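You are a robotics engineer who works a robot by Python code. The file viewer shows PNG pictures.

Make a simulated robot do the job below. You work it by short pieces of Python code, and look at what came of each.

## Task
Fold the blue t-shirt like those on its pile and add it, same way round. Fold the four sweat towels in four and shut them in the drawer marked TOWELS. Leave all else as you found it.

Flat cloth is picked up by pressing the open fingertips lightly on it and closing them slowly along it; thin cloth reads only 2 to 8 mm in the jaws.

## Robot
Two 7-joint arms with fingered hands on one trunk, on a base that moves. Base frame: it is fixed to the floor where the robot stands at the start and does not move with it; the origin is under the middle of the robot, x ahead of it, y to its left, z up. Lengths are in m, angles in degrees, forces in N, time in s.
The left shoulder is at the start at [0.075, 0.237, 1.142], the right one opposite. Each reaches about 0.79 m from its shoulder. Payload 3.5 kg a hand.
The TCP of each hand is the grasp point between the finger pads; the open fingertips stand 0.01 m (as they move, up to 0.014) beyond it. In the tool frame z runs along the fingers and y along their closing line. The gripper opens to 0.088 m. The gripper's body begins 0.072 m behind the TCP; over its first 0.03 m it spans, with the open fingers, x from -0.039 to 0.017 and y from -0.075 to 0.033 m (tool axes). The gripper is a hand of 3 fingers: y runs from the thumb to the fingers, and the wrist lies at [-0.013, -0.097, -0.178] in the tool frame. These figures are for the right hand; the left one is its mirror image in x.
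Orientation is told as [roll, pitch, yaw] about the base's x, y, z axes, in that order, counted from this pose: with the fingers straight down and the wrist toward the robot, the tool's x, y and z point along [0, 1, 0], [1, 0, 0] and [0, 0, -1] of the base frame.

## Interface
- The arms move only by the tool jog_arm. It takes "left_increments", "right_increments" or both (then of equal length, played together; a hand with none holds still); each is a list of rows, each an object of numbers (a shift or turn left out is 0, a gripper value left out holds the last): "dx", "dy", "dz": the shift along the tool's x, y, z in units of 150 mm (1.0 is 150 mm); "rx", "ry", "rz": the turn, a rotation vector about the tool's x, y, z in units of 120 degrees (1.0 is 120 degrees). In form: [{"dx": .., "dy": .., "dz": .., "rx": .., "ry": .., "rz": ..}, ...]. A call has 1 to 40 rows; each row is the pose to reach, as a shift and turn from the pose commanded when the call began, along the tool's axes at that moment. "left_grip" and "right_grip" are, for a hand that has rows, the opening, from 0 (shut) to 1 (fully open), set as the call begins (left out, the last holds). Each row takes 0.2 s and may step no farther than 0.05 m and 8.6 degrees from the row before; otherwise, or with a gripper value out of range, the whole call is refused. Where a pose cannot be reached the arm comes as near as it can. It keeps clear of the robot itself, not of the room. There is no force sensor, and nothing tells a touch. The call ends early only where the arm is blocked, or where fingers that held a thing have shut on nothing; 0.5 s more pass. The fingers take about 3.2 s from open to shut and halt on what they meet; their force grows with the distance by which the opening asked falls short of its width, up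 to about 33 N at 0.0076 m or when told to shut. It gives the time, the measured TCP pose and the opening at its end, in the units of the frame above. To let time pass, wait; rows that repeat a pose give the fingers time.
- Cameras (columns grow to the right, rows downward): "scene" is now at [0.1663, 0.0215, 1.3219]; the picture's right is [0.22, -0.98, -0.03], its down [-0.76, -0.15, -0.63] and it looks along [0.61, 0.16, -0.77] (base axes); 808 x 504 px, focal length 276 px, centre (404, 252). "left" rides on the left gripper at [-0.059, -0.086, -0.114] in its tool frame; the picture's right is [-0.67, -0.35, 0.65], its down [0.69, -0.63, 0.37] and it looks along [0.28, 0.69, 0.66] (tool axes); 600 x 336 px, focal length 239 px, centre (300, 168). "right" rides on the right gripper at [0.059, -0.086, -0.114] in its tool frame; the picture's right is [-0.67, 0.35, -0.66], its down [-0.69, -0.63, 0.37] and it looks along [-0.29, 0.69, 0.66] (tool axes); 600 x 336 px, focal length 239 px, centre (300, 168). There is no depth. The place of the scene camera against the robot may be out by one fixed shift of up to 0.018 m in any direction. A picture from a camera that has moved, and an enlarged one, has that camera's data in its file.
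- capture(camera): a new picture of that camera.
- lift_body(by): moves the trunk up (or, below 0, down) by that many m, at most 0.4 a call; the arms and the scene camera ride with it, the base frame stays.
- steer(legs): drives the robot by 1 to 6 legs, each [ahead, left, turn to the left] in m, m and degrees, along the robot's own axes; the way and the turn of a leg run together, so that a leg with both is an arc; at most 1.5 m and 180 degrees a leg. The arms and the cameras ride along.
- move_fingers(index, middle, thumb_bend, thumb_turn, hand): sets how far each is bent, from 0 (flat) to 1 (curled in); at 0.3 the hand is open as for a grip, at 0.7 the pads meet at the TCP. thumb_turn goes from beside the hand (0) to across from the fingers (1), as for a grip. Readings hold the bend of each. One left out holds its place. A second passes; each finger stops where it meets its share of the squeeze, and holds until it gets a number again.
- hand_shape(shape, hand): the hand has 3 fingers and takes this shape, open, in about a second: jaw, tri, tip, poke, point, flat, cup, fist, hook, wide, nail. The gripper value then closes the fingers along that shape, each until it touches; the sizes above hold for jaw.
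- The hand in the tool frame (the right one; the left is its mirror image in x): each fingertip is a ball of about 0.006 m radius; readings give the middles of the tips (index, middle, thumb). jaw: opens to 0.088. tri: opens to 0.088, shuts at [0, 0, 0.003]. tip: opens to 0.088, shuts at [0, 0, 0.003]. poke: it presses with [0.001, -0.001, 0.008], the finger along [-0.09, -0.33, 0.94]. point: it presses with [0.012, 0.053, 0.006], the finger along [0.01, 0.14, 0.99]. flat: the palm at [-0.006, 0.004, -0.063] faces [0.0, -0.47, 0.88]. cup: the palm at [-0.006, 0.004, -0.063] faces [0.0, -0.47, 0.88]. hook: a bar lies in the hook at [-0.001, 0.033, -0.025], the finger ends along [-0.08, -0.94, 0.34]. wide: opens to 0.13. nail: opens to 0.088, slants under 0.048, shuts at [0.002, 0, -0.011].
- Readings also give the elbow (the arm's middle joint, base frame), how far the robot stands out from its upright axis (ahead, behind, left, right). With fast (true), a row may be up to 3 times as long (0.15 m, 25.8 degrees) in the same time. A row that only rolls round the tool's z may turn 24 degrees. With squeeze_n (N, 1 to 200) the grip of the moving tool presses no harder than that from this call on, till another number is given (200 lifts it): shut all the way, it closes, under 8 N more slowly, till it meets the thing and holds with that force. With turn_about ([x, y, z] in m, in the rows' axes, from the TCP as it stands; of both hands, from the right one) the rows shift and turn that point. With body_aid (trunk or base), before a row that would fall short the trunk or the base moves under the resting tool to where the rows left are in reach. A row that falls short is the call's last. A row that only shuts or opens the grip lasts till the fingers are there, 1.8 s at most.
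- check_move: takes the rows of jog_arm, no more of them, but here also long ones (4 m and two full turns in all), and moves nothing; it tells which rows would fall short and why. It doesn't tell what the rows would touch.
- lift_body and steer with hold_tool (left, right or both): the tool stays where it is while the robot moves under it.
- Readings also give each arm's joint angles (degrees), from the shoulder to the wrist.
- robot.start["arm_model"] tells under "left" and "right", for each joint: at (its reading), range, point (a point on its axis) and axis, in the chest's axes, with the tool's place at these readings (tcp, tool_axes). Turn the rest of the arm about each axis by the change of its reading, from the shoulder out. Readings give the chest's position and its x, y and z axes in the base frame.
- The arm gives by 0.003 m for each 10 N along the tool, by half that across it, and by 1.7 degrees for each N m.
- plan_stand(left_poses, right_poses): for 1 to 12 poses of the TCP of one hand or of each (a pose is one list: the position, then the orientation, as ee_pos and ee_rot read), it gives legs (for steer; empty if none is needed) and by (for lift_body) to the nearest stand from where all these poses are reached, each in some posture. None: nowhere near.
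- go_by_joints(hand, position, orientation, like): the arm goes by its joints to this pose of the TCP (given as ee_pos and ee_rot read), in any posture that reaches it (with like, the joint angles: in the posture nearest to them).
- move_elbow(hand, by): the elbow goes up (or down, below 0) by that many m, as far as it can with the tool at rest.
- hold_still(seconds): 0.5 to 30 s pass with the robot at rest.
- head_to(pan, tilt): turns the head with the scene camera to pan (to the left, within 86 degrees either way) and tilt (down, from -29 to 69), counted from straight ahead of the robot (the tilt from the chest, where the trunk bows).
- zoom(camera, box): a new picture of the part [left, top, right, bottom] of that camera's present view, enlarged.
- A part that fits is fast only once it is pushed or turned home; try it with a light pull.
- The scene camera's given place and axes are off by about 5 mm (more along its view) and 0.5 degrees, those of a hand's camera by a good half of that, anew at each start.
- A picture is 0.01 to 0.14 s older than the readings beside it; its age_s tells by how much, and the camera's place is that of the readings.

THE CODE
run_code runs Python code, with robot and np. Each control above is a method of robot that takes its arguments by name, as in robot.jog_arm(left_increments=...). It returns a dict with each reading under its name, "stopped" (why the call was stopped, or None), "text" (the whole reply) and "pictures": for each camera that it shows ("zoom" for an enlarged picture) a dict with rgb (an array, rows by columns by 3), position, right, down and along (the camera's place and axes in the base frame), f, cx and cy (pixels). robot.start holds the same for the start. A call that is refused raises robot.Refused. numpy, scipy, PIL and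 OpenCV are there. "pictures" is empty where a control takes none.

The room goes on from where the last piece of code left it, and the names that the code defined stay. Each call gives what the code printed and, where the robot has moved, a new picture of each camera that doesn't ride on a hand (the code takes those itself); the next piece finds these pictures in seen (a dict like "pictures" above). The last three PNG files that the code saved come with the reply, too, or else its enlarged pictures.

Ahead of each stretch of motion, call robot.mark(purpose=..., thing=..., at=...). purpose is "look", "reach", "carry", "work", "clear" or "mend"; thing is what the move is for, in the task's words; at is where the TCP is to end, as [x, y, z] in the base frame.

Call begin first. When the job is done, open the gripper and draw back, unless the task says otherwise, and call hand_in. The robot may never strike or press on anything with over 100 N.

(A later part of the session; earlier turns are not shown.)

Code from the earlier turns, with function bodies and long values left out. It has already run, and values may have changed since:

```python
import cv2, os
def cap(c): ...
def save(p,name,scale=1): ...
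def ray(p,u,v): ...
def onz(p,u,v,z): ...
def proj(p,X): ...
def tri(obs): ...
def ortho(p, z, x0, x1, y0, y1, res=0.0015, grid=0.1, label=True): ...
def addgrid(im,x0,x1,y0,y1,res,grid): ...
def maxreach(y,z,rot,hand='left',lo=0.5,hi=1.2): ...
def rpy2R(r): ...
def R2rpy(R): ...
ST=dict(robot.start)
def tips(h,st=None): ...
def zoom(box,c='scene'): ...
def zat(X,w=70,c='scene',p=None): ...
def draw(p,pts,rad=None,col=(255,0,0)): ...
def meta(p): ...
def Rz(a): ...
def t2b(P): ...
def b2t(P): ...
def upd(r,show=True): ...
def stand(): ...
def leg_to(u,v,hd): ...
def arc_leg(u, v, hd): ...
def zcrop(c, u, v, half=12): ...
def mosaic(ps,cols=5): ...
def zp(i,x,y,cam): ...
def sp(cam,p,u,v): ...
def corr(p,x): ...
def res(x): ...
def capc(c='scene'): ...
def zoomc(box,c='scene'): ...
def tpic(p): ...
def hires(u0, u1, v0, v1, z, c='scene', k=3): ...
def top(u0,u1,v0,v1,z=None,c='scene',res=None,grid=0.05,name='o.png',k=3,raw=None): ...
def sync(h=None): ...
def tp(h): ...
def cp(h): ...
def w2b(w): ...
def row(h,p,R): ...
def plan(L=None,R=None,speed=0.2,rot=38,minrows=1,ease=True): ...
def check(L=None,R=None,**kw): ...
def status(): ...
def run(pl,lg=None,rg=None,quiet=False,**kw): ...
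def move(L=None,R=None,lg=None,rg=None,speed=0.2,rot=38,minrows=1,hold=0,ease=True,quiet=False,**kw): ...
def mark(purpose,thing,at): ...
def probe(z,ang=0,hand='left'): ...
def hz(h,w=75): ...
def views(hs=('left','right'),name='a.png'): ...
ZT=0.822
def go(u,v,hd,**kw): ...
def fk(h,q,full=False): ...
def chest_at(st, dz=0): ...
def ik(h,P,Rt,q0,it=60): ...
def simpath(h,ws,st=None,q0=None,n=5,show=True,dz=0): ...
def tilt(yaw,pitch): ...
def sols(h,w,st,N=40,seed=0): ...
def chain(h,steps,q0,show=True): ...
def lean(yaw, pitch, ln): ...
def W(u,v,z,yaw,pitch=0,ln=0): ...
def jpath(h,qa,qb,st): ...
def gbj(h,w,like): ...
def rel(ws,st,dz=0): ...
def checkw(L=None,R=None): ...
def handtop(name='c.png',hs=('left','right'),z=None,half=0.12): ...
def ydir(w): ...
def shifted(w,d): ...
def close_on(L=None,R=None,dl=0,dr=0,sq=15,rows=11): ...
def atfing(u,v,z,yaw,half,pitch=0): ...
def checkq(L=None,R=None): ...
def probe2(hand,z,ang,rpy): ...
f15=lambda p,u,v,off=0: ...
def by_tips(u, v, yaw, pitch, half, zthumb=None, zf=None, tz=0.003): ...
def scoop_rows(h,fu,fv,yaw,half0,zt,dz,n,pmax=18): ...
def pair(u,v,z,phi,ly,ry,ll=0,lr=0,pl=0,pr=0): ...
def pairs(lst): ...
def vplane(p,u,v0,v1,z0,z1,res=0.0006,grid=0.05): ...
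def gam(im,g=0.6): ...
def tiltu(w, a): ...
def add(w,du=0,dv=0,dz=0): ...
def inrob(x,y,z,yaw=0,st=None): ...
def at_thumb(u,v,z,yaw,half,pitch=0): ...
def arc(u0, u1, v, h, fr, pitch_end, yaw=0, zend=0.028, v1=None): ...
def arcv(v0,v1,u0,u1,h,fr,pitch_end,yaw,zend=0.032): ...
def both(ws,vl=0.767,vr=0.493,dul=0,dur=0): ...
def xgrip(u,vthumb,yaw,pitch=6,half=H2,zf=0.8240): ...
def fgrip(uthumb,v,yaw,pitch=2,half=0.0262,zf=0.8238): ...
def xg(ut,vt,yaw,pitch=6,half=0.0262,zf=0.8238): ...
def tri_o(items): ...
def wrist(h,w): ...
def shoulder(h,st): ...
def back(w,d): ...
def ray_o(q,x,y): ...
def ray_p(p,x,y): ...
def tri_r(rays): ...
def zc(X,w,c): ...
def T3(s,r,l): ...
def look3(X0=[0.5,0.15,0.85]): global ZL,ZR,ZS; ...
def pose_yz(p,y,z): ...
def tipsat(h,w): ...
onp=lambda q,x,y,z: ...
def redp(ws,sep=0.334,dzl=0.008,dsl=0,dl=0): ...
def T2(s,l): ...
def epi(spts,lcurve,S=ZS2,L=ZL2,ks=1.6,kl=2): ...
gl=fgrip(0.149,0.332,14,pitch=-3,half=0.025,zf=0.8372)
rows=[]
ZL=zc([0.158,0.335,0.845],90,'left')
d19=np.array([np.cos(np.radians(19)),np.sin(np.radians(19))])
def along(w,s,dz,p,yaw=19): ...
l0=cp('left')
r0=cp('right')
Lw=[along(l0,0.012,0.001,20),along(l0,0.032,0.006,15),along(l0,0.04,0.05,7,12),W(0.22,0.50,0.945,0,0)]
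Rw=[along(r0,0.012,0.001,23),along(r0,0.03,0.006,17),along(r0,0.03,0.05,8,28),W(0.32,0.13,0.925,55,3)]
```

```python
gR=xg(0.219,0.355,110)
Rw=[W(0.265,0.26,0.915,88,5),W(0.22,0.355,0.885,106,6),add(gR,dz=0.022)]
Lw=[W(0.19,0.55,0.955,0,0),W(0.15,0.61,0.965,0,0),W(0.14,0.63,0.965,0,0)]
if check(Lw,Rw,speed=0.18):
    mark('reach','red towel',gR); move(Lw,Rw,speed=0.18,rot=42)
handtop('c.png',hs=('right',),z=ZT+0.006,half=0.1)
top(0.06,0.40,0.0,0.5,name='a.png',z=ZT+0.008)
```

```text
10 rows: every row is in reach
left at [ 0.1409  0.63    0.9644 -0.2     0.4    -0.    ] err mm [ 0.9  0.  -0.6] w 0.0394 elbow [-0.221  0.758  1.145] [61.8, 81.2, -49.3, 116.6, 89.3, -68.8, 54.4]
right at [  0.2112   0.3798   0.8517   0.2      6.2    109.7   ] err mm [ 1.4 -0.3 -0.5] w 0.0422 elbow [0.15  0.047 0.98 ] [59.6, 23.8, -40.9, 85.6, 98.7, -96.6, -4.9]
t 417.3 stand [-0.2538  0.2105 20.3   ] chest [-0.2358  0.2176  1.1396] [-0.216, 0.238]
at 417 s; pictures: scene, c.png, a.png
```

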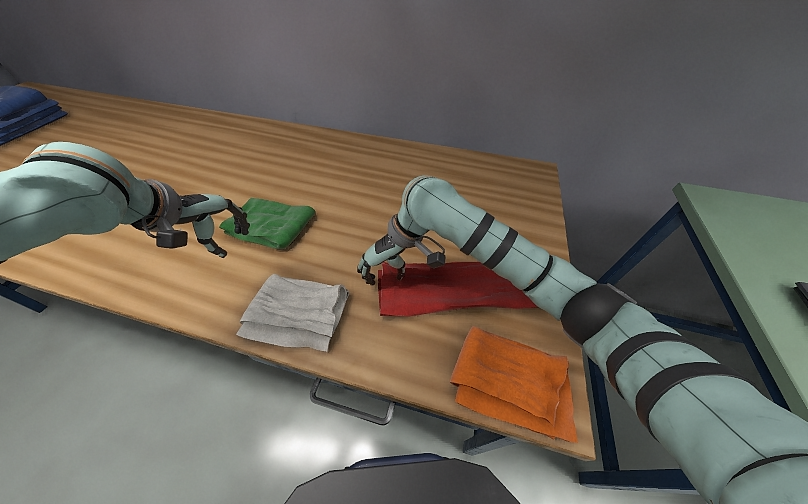

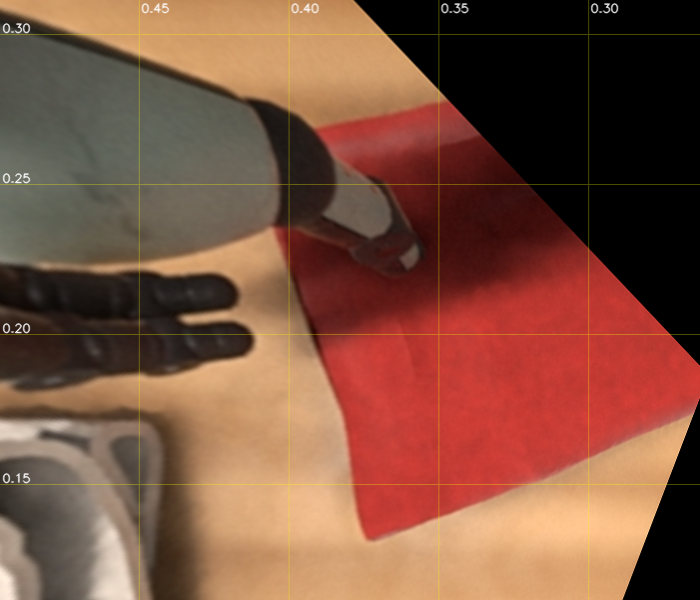

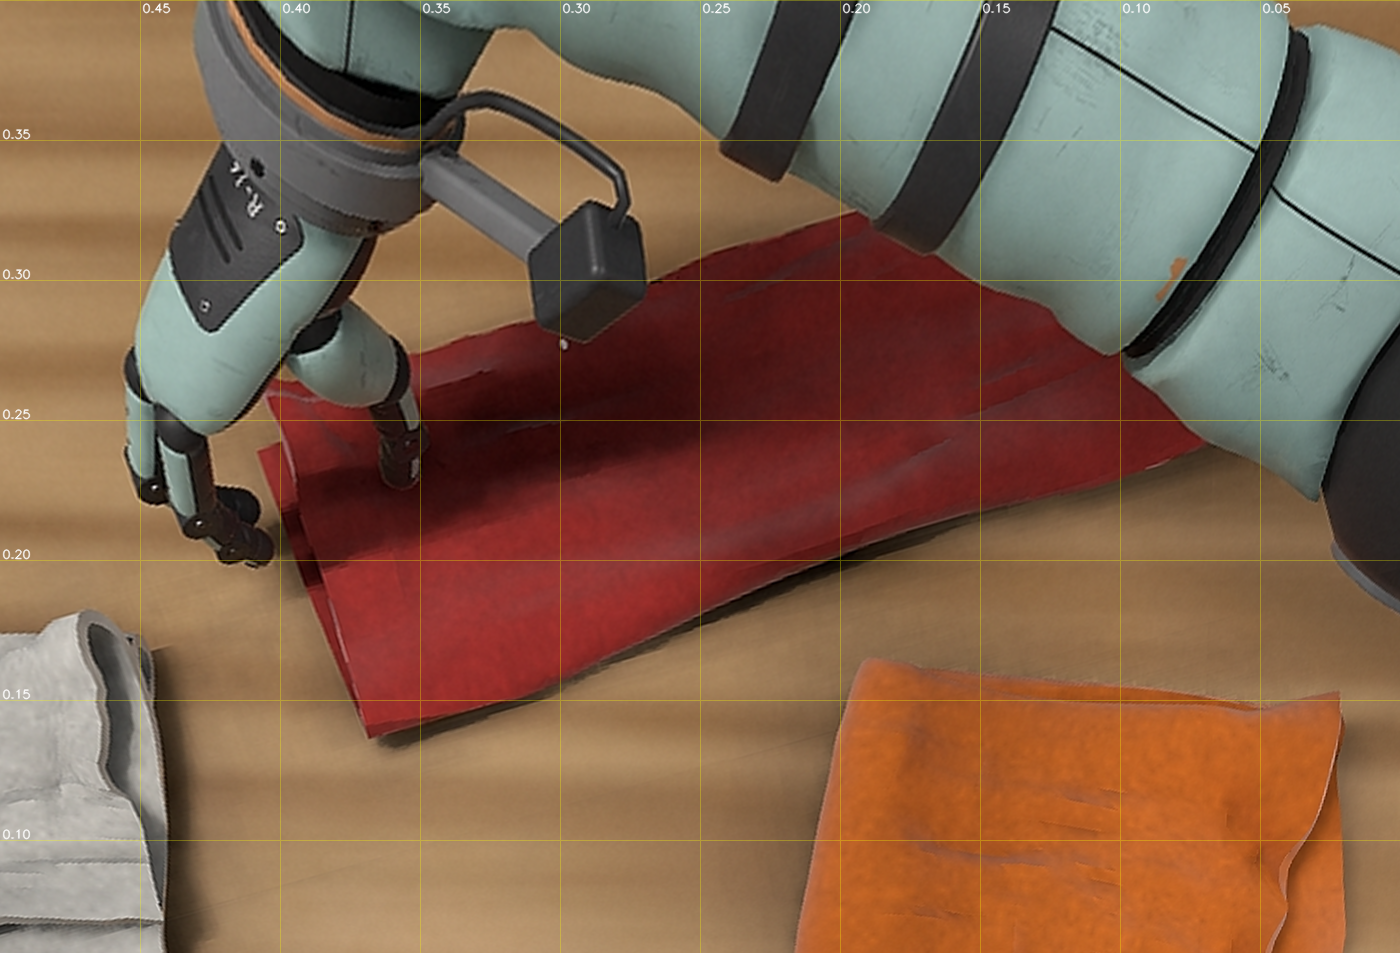

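```python
gR=xg(0.218,0.353,110)
move(None,[gR],speed=0.05)
print(b2t(tips('right')).round(4))
close_on(None,gR,dr=-0.018,rows=8)
print(ST['right_bend'])
ax=np.array([np.sin(np.radians(19.7)),-np.cos(np.radians(19.7))])
p0=np.array(cp('right')[:2]); p1=np.array([0.253,0.033])+0.075*d19-0.041*ax+[-0.003,0]
print(p0,p1)
A=arcv(p0[1],p1[1],p0[0],p1[0],0.11,[0.1,0.22,0.35,0.5,0.65,0.8,0.92,1.0],-25,110,0.034)
simpath('right',A)
views(['right'],name='a.png')
```

```text
left at [ 0.1406  0.6302  0.9639 -0.3     0.4    -0.    ] err mm [ 0.6  0.2 -1.1] w 0.0394 elbow [-0.22   0.758  1.144] [61.8, 81.2, -49.3, 116.6, 89.4, -68.9, 54.3]
right at [  0.2096   0.3786   0.8327   0.2      5.8    110.2   ] err mm [0.7 0.4 2.5] w 0.0422 elbow [0.141 0.047 0.966] [57.1, 22.4, -39.9, 84.5, 96.5, -96.0, -7.9]
t 418.6 stand [-0.2538  0.2105 20.3   ] chest [-0.2363  0.2177  1.1388] [-0.216, 0.238]
[[0.1958 0.4016 0.8275]
 [0.2098 0.4063 0.8268]
 [0.2191 0.3521 0.8332]]
left at [ 0.1404  0.6303  0.9645 -0.3     0.3    -0.    ] err mm [ 0.4  0.3 -0.5] w 0.0394 elbow [-0.22   0.758  1.145] [61.8, 81.1, -49.3, 116.5, 89.4, -68.9, 54.3]
right at [  0.2156   0.3623   0.8333   0.1      6.1    110.3   ] err mm [0.5 1.1 3.1] w 0.0019 elbow [0.142 0.032 0.967] [56.1, 24.8, -39.5, 86.1, 98.0, -96.5, -8.5]
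t 420.7 stand [-0.2538  0.2105 20.3   ] chest [-0.2369  0.2178  1.1393] [-0.216, 0.238]
[0.67, 0.68, 0.67, 1.0]
[0.215  0.3612] [0.3071 0.096 ]
r [  0.217   0.355   0.867   0.     -1.253 110.   ] [ 54.  28. -34.  90. 103. -95. -11.] err 0.000 elbow [0.14 0.01 0.97]
r [  0.226   0.331   0.906  -0.     -3.492 110.   ] [ 55.  33. -31.  94. 110. -97.  -9.] err 0.000 elbow [ 0.15 -0.01  0.98]
r [  0.24    0.289   0.937  -0.     -6.386 110.   ] [ 54.  40. -26.  96. 119. -99. -10.] err 0.000 elbow [ 0.15 -0.04  1.  ]
r [  0.261   0.229   0.953   0.    -10.153 110.   ] [  49.   47.  -19.   96.  129. -102.  -16.] err 0.000 elbow [ 0.14 -0.09  1.  ]
r [  0.282   0.168   0.945   0.    -14.28  110.   ] [  43.   52.  -13.   91.  138. -106.  -25.] err 0.000 elbow [ 0.13 -0.12  1.  ]
r [  0.298   0.121   0.915   0.    -18.705 110.   ] [  38.   52.   -9.   83.  144. -110.  -35.] err 0.000 elbow [ 0.11 -0.14  0.99]
r [  0.306   0.1     0.881   0.    -22.432 110.   ] [  35.   50.   -7.   75.  146. -113.  -43.] err 0.000 elbow [ 0.1  -0.14  0.98]
r [  0.307   0.096   0.856   0.    -25.    110.   ] [  34.   47.   -7.   70.  147. -114.  -47.] err 0.000 elbow [ 0.1  -0.13  0.97]
at 421 s; pictures: scene, a.png
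```

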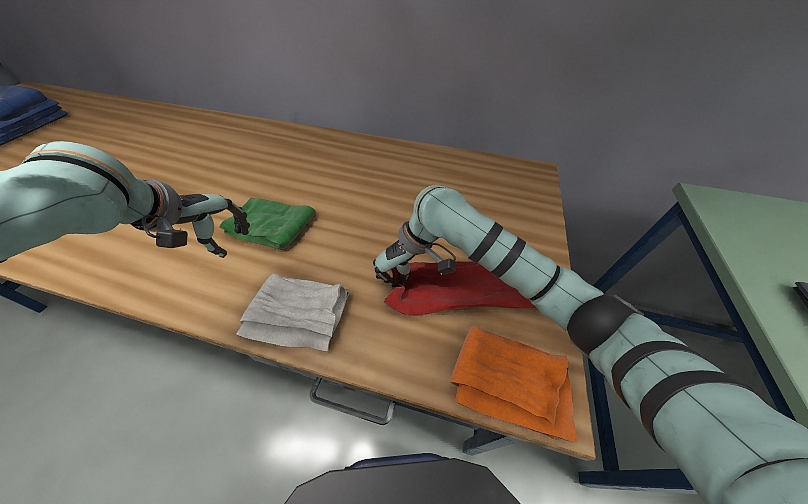

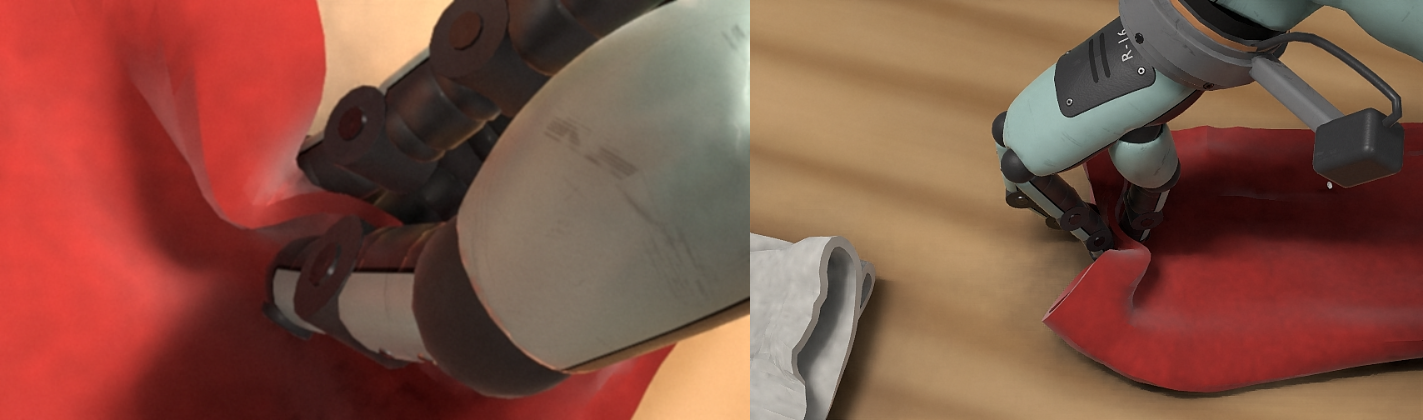

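```python
mark('work','red towel',A[-1])
move(None,A[:2],speed=0.11)
views(['right'],name='a.png')
save(gam(zat(np.array(ST['right_ee_pos'])+[0,0,-0.04],60)['rgb'],0.7),'b.png',1.5)
```

```text
left at [ 0.1409  0.6299  0.964  -0.2     0.4    -0.    ] err mm [ 0.9 -0.1 -1. ] w 0.0394 elbow [-0.221  0.758  1.145] [61.8, 81.2, -49.3, 116.6, 89.3, -68.8, 54.4]
right at [  0.2267   0.3305   0.9061  -0.1     -3.1    110.2   ] err mm [ 1.1 -0.2  0.3] w 0.0 elbow [ 0.156 -0.012  0.986] [55.7, 33.8, -32.1, 94.8, 110.5, -96.9, -8.1]
t 423.2 stand [-0.2538  0.2105 20.2   ] chest [-0.2357  0.2176  1.1393] [-0.216, 0.238]
at 423 s; pictures: scene, a.png, b.png
```

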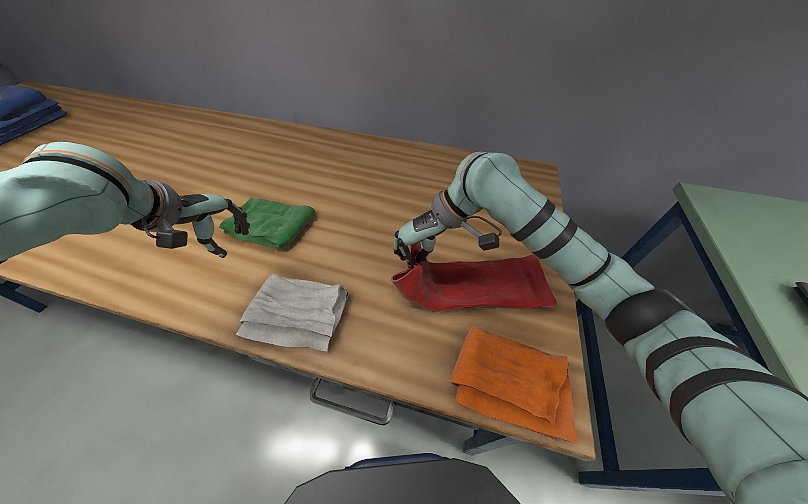

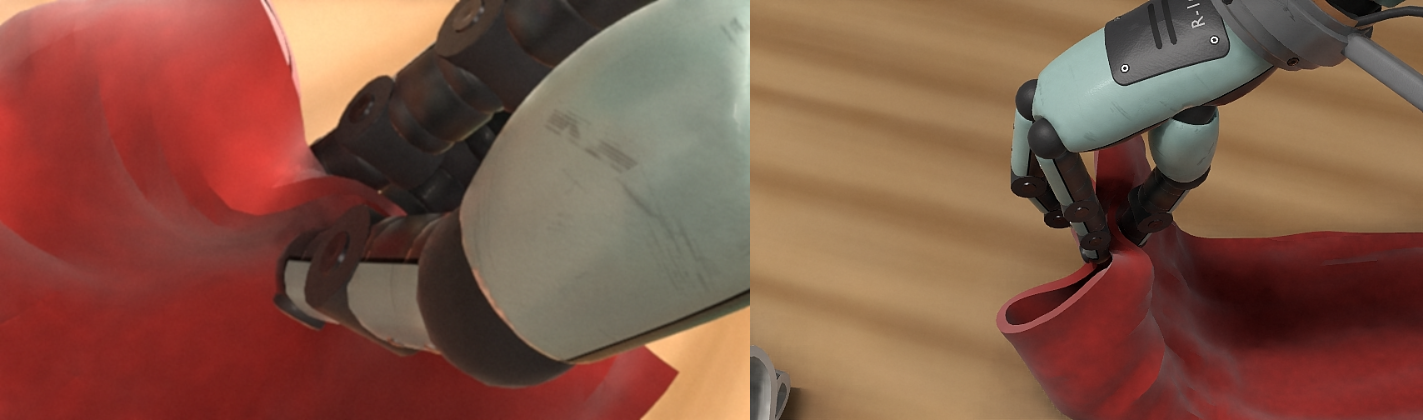

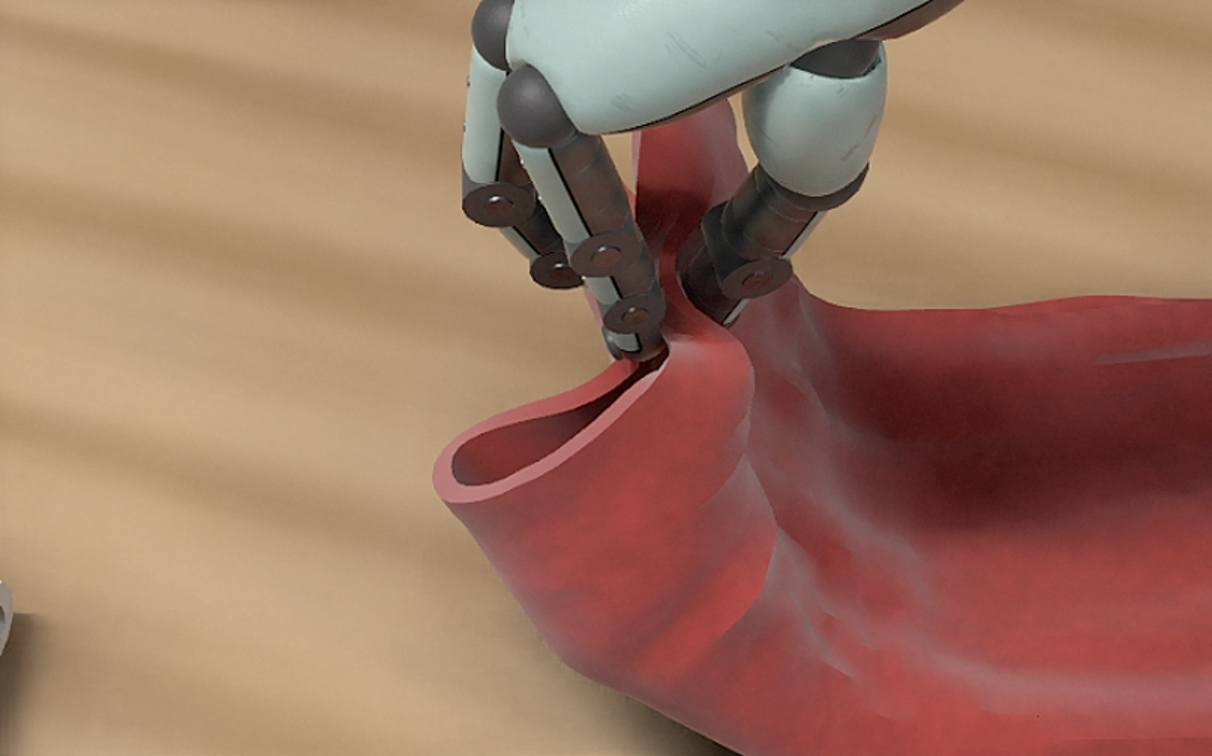

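```python
if check(None,A[2:],speed=0.13):
    move(None,A[2:],speed=0.13)
top(0.15,0.42,-0.02,0.32,name='a.png',z=ZT+0.014)
save(np.hstack([cv2.resize(gam(cap('right')['rgb'],0.7),(750,420)),cv2.resize(gam(zat(np.array(ST['right_ee_pos']),68)['rgb'],0.7),(673,420))]),'b.png')
```

```text
14 rows: every row is in reach
left at [ 0.1411  0.6291  0.9642 -0.2     0.4    -0.    ] err mm [ 1.1 -0.9 -0.8] w 0.0394 elbow [-0.22   0.758  1.144] [61.8, 81.2, -49.3, 116.6, 89.3, -68.8, 54.3]
right at [  0.3086   0.0957   0.8562   0.2    -24.8    110.    ] err mm [ 1.5 -0.3  0.2] w 0.0 elbow [ 0.098 -0.134  0.967] [34.2, 48.3, -7.0, 71.2, 147.3, -113.1, -47.1]
t 427.0 stand [-0.2538  0.2105 20.2   ] chest [-0.2357  0.2165  1.1392] [-0.216, 0.238]
at 427 s; pictures: scene, a.png, b.png
```

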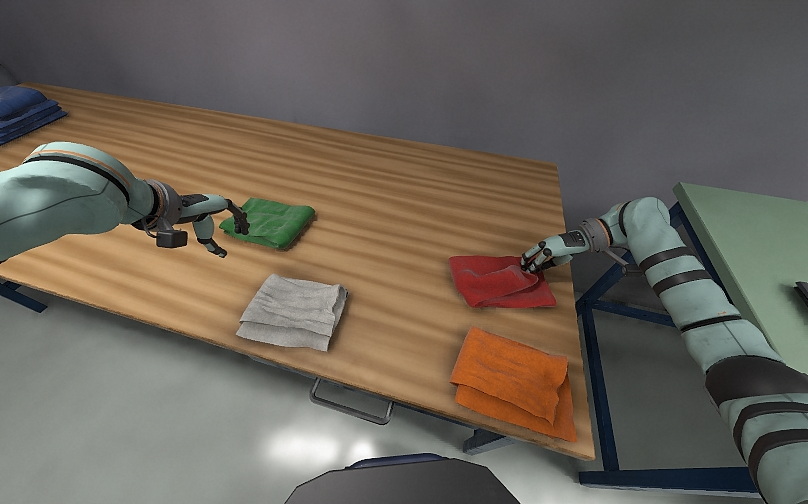

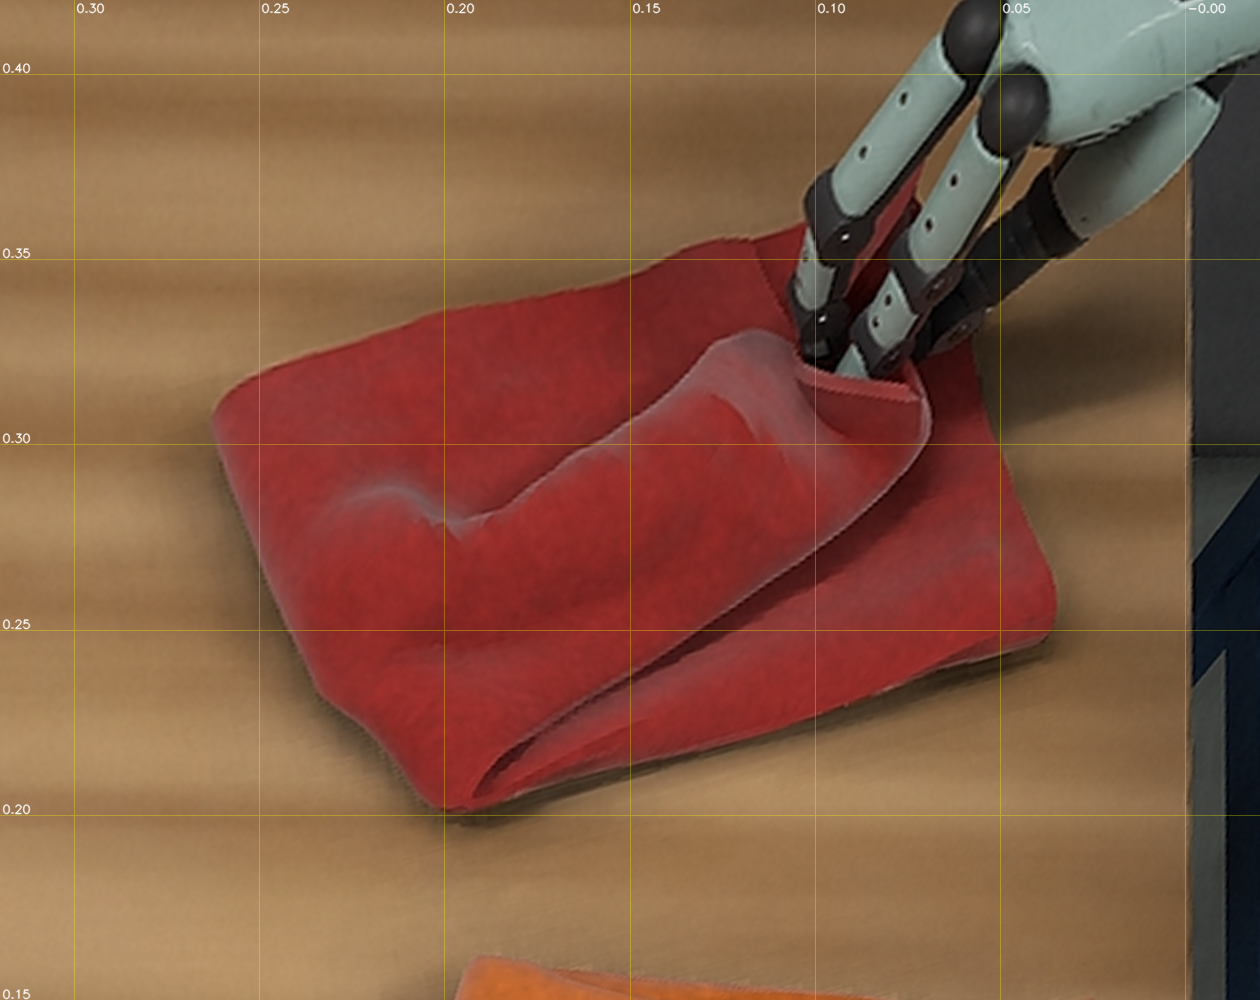

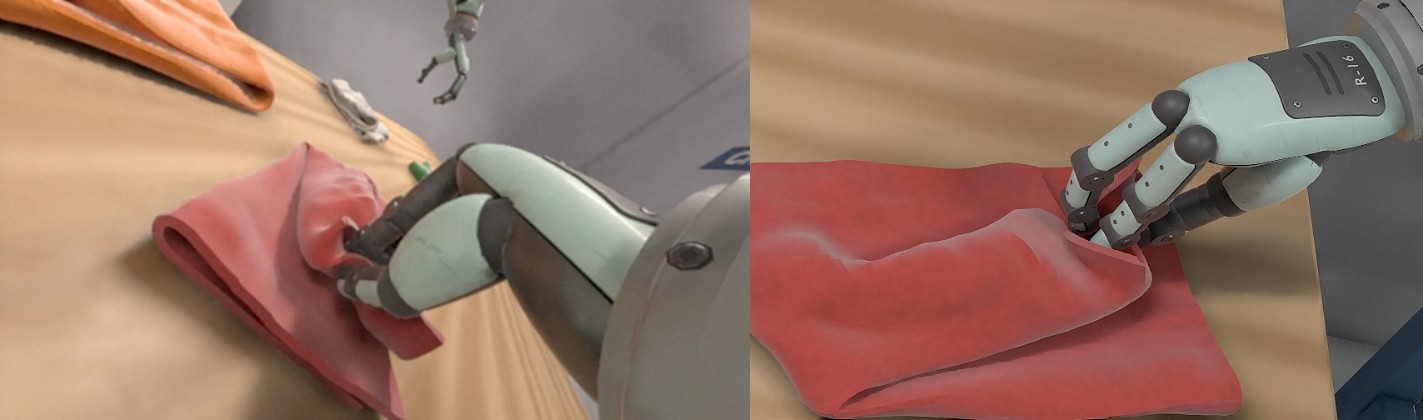

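```python
w=cp('right')
def axm(s,t,dz,yaw,p): return W(w[0]+s*ax[0]+t*d19[0],w[1]+s*ax[1]+t*d19[1],w[2]+dz,yaw,p)
Rw=[axm(0.010,0,0.001,110,-23),axm(0.035,-0.008,0.002,108,-16),axm(0.06,-0.015,0.010,100,-8),axm(0.07,-0.04,0.075,75,-2)]
if check(None,Rw,speed=0.07):
    mark('clear','red towel',Rw[-1]); move(None,Rw,rg=0.48,speed=0.07)
top(0.15,0.42,-0.02,0.32,name='a.png',z=ZT+0.014,raw='b.png')
```

```text
11 rows: every row is in reach
left at [ 0.1413  0.6289  0.9642 -0.2     0.4    -0.    ] err mm [ 1.3 -1.1 -0.8] w 0.0394 elbow [-0.22   0.758  1.144] [61.9, 81.1, -49.3, 116.5, 89.4, -68.9, 54.3]
right at [ 0.294   0.0168  0.9319  0.     -1.9    74.9   ] err mm [ 1.1 -0.3  0.9] w 0.0415 elbow [ 0.042 -0.234  1.034] [16.2, 69.4, 5.3, 105.3, 122.1, -89.5, -10.3]
t 429.6 stand [-0.2538  0.2105 20.2   ] chest [-0.2359  0.2161  1.1387] [-0.216, 0.238]
at 430 s; pictures: scene, a.png, b.png
```

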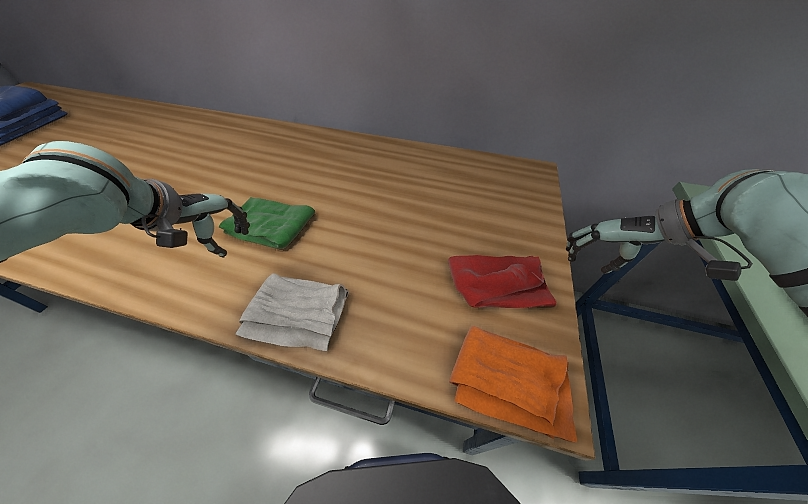

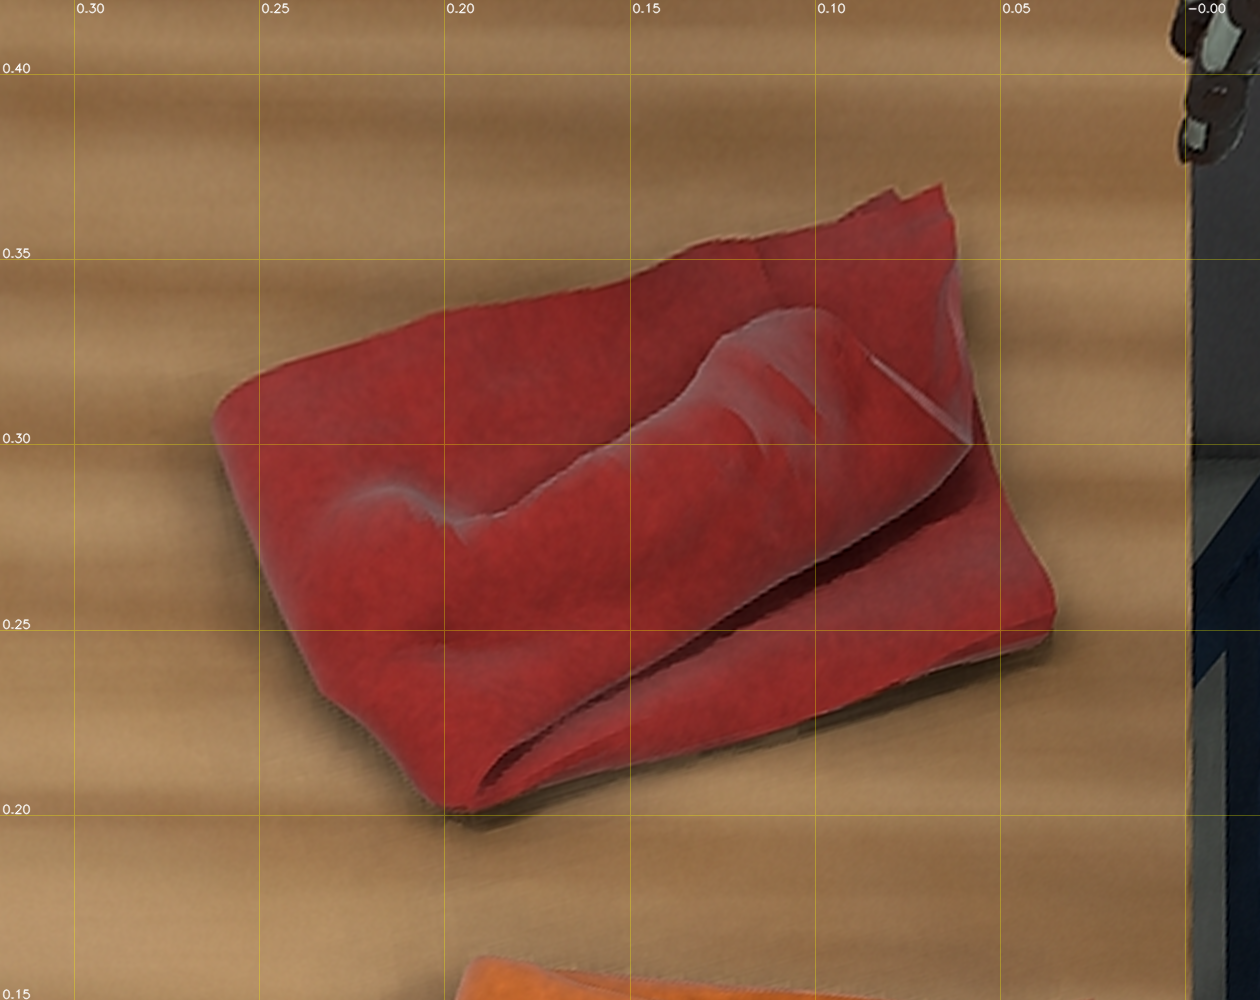

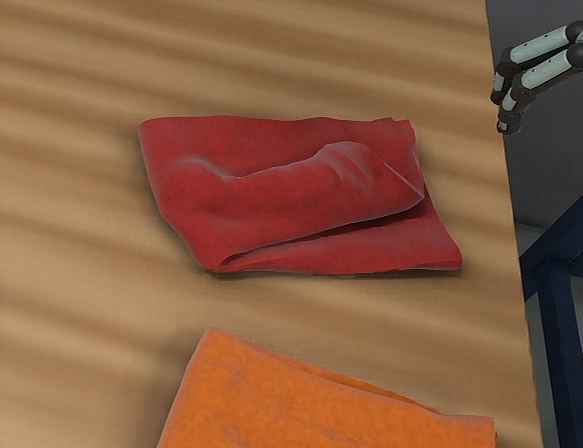

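```python
ZR=zc([0.29,0.13,0.845],130,'right'); ZS=zc([0.29,0.14,0.84],62,'scene')
save(cv2.resize(gam(ZR['rgb'],0.6),None,fx=2,fy=2),'a.png'); save(cv2.resize(gam(ZS['rgb'],0.6),None,fx=1.6,fy=1.6),'b.png')
save(gam(cap('right')['rgb'],0.7),'c.png',2)
```

```text
at 430 s; pictures: a.png, b.png, c.png
```

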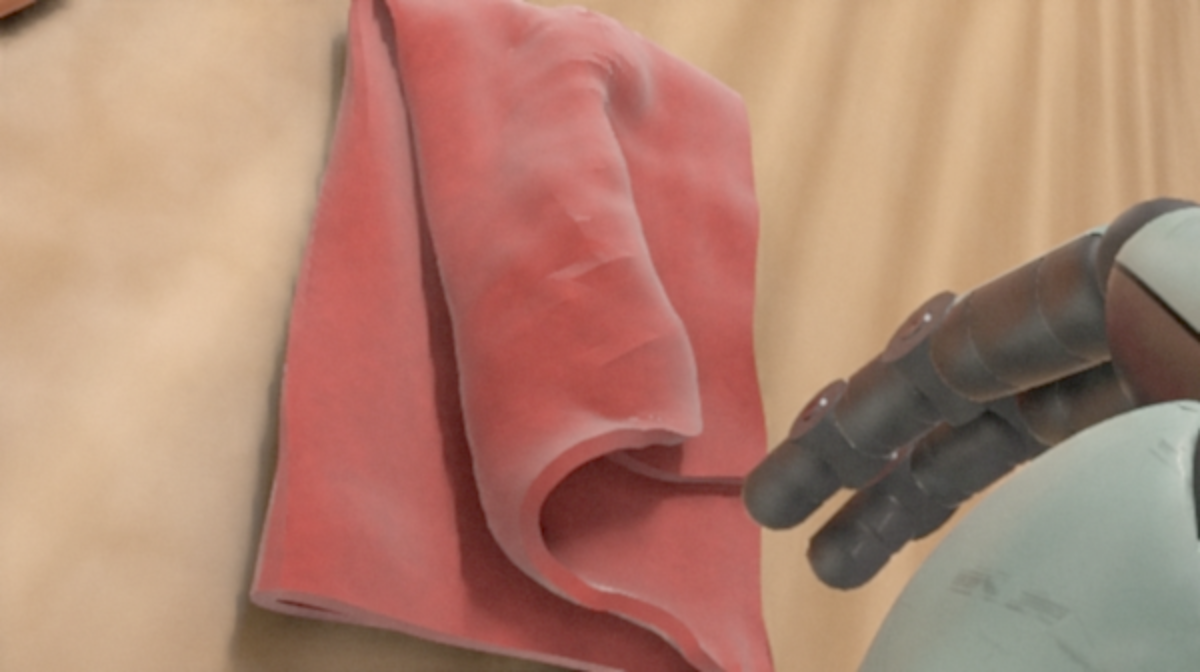

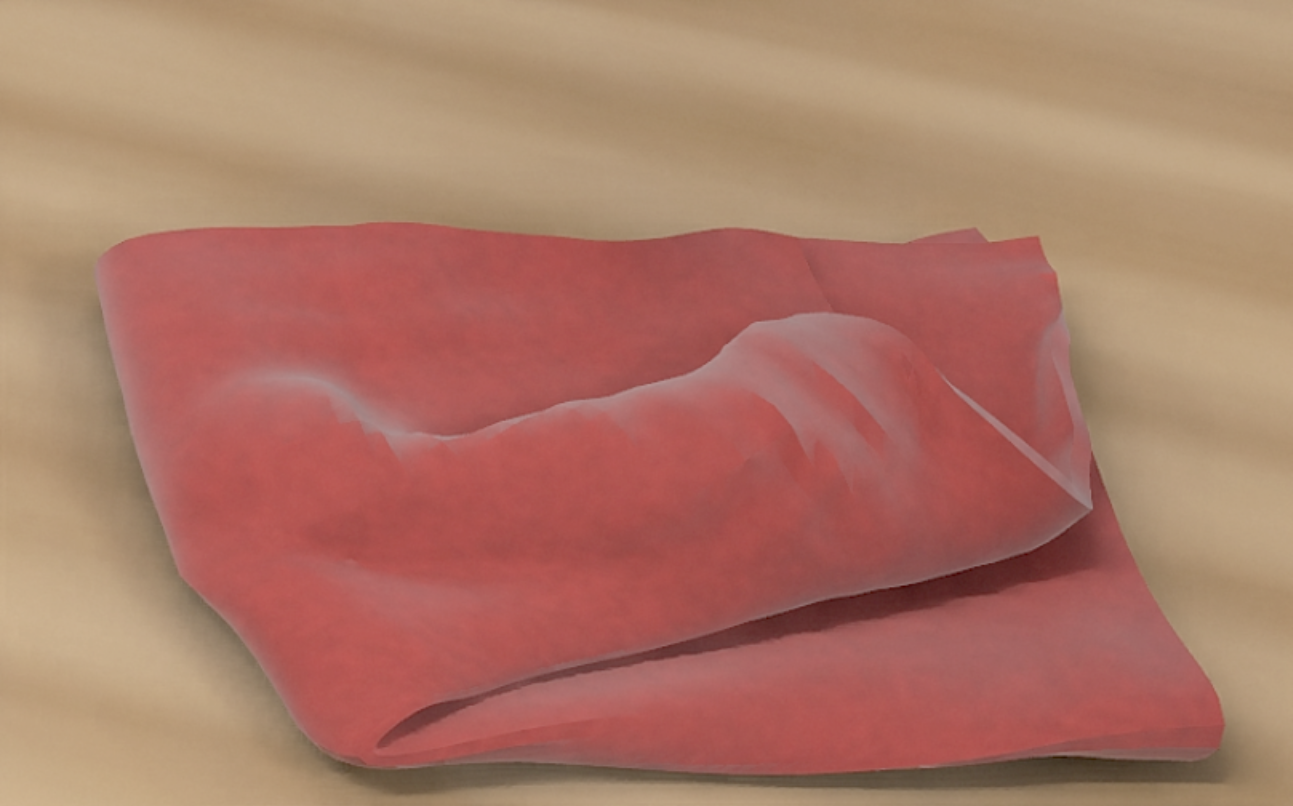

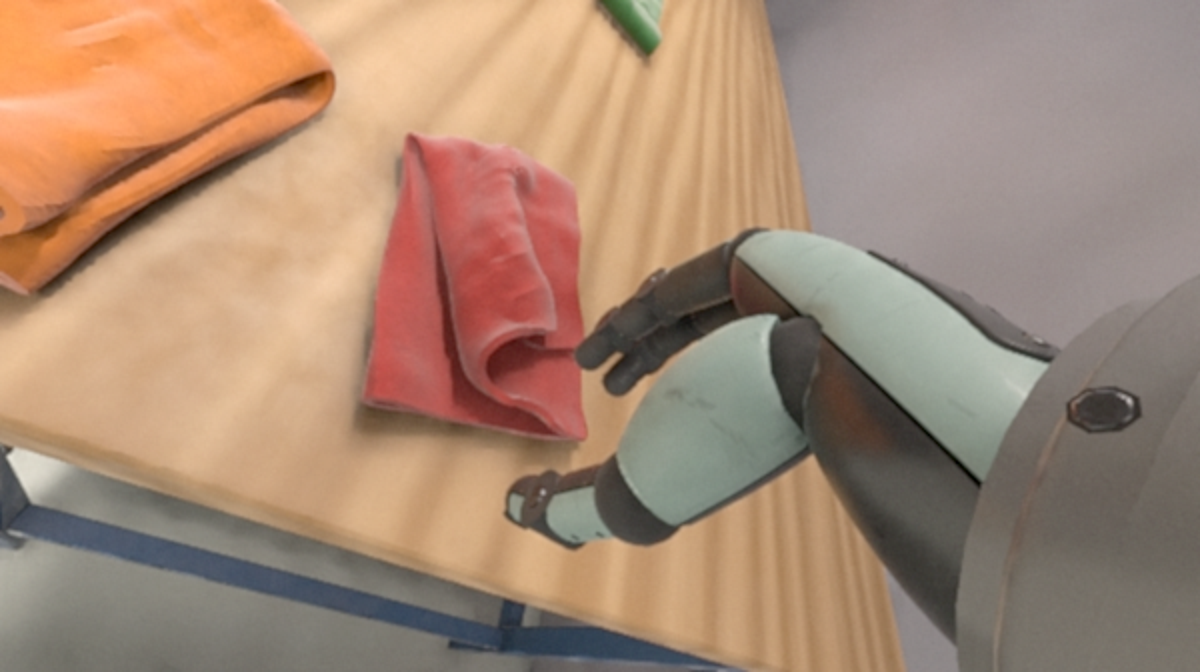

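```python
status()
```

```text
left at [ 0.1413  0.6289  0.9642 -0.2     0.4    -0.    ] err mm [ 1.3 -1.1 -0.8] w 0.0394 elbow [-0.22   0.758  1.144] [61.9, 81.1, -49.3, 116.5, 89.4, -68.9, 54.3]
right at [ 0.294   0.0168  0.9319  0.     -1.9    74.9   ] err mm [ 1.1 -0.3  0.9] w 0.0415 elbow [ 0.042 -0.234  1.034] [16.2, 69.4, 5.3, 105.3, 122.1, -89.5, -10.3]
t 429.6 stand [-0.2538  0.2105 20.2   ] chest [-0.2359  0.2161  1.1387] [-0.216, 0.238]
at 430 s; pictures: none, as the robot has not moved
```

```python
s=cap('scene'); save(s,'s.png',1.7)
q=zc([0.29,0.13,0.84],75,'scene'); save(q,'a.png',2)
r_=capc('right'); save(r_,'b.png',2)
print(q['rgb'].shape)
```

```text
(504, 808, 3)
at 430 s; pictures: s.png, a.png, b.png
```

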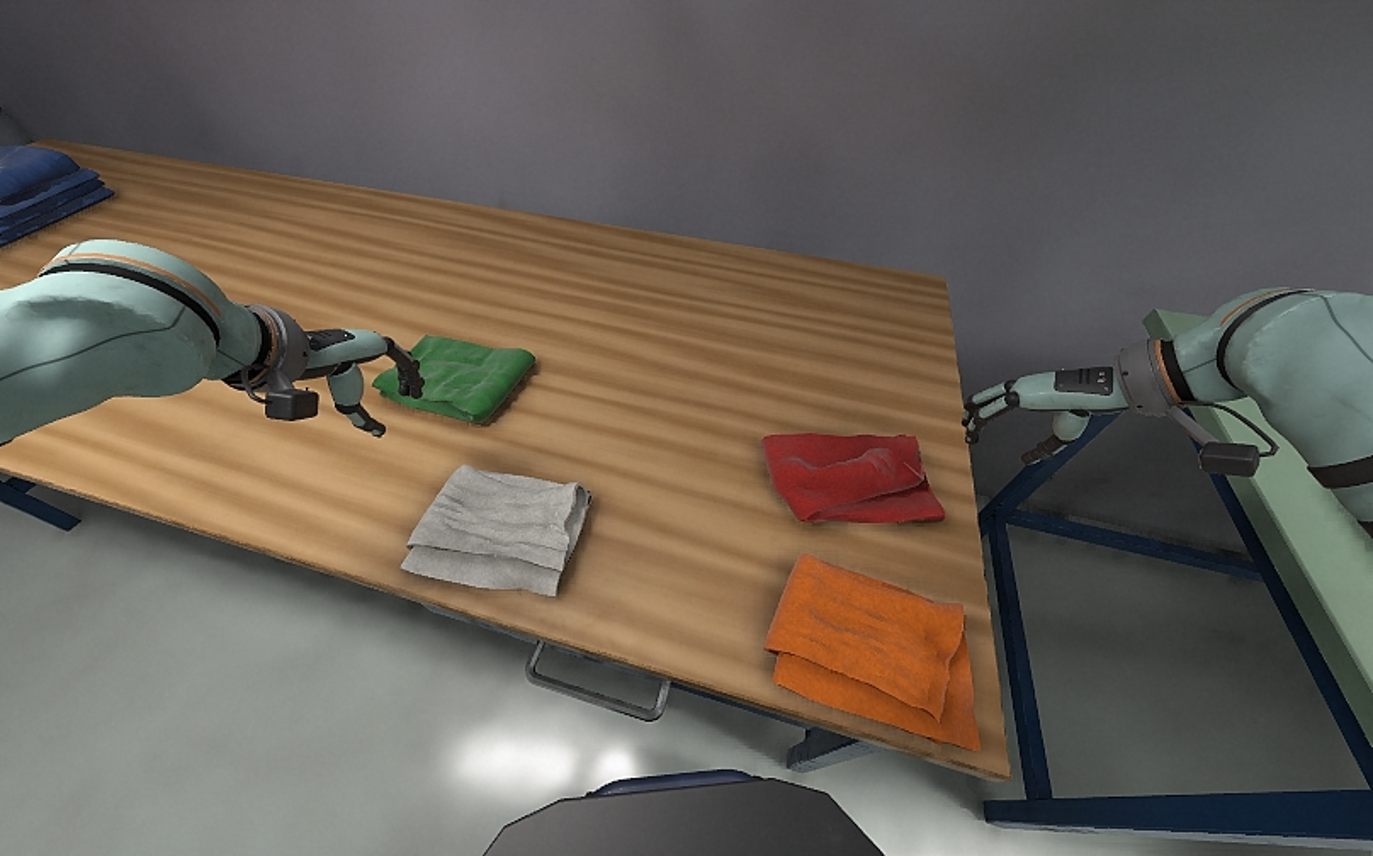

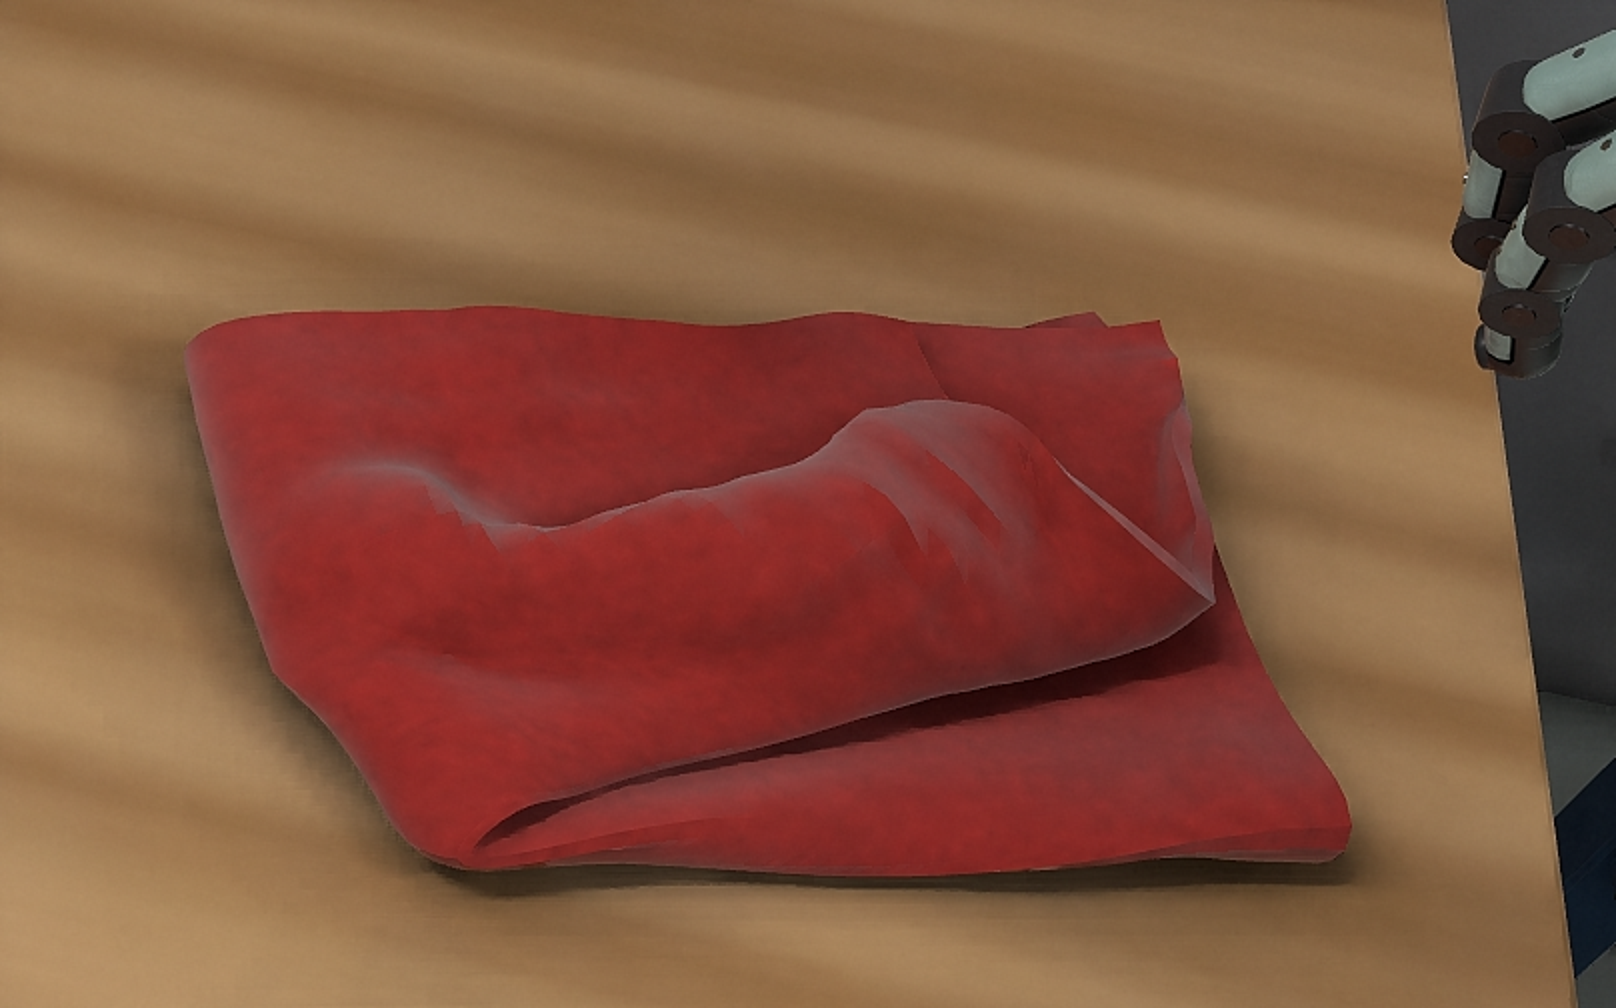

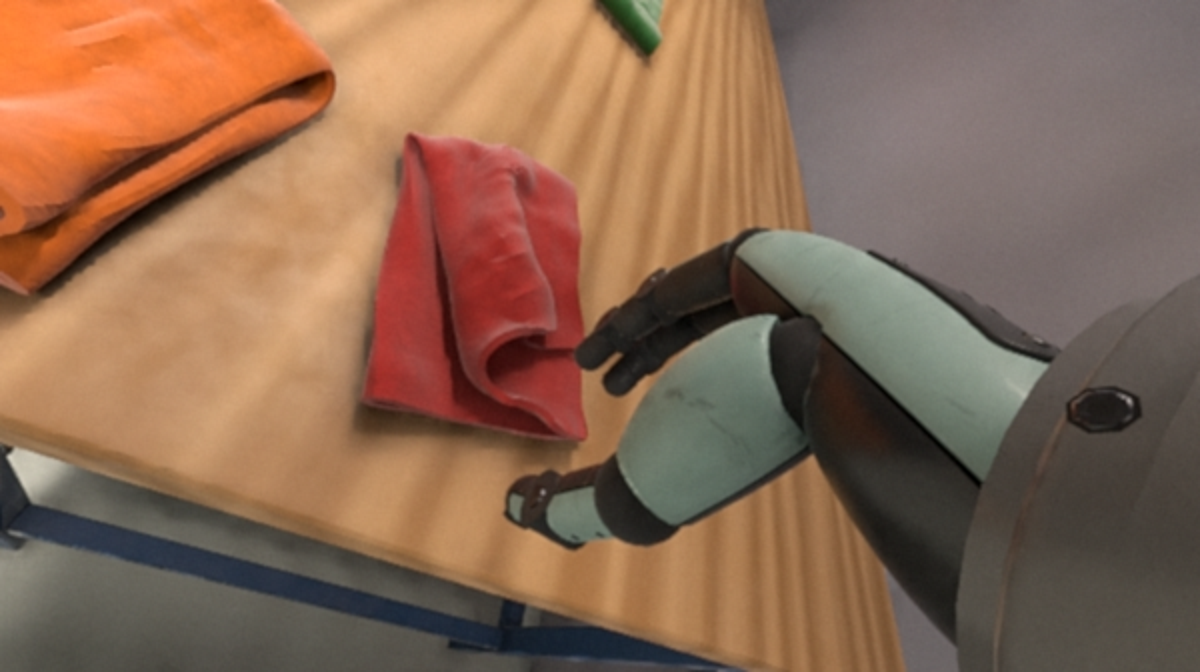

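```python
qr=zc([0.305,0.11,0.84],95,'right'); save(gam(qr['rgb'],0.8),'b.png',2)
qs=zc([0.29,0.13,0.84],75,'scene')
top(0.15,0.42,-0.02,0.30,z=0.835,name='o.png')
print(qr['position'],qs['position'])
```

```text
[ 0.2157 -0.0542  1.044 ] [-0.0872  0.2632  1.3266]
at 430 s; pictures: b.png, o.png
```

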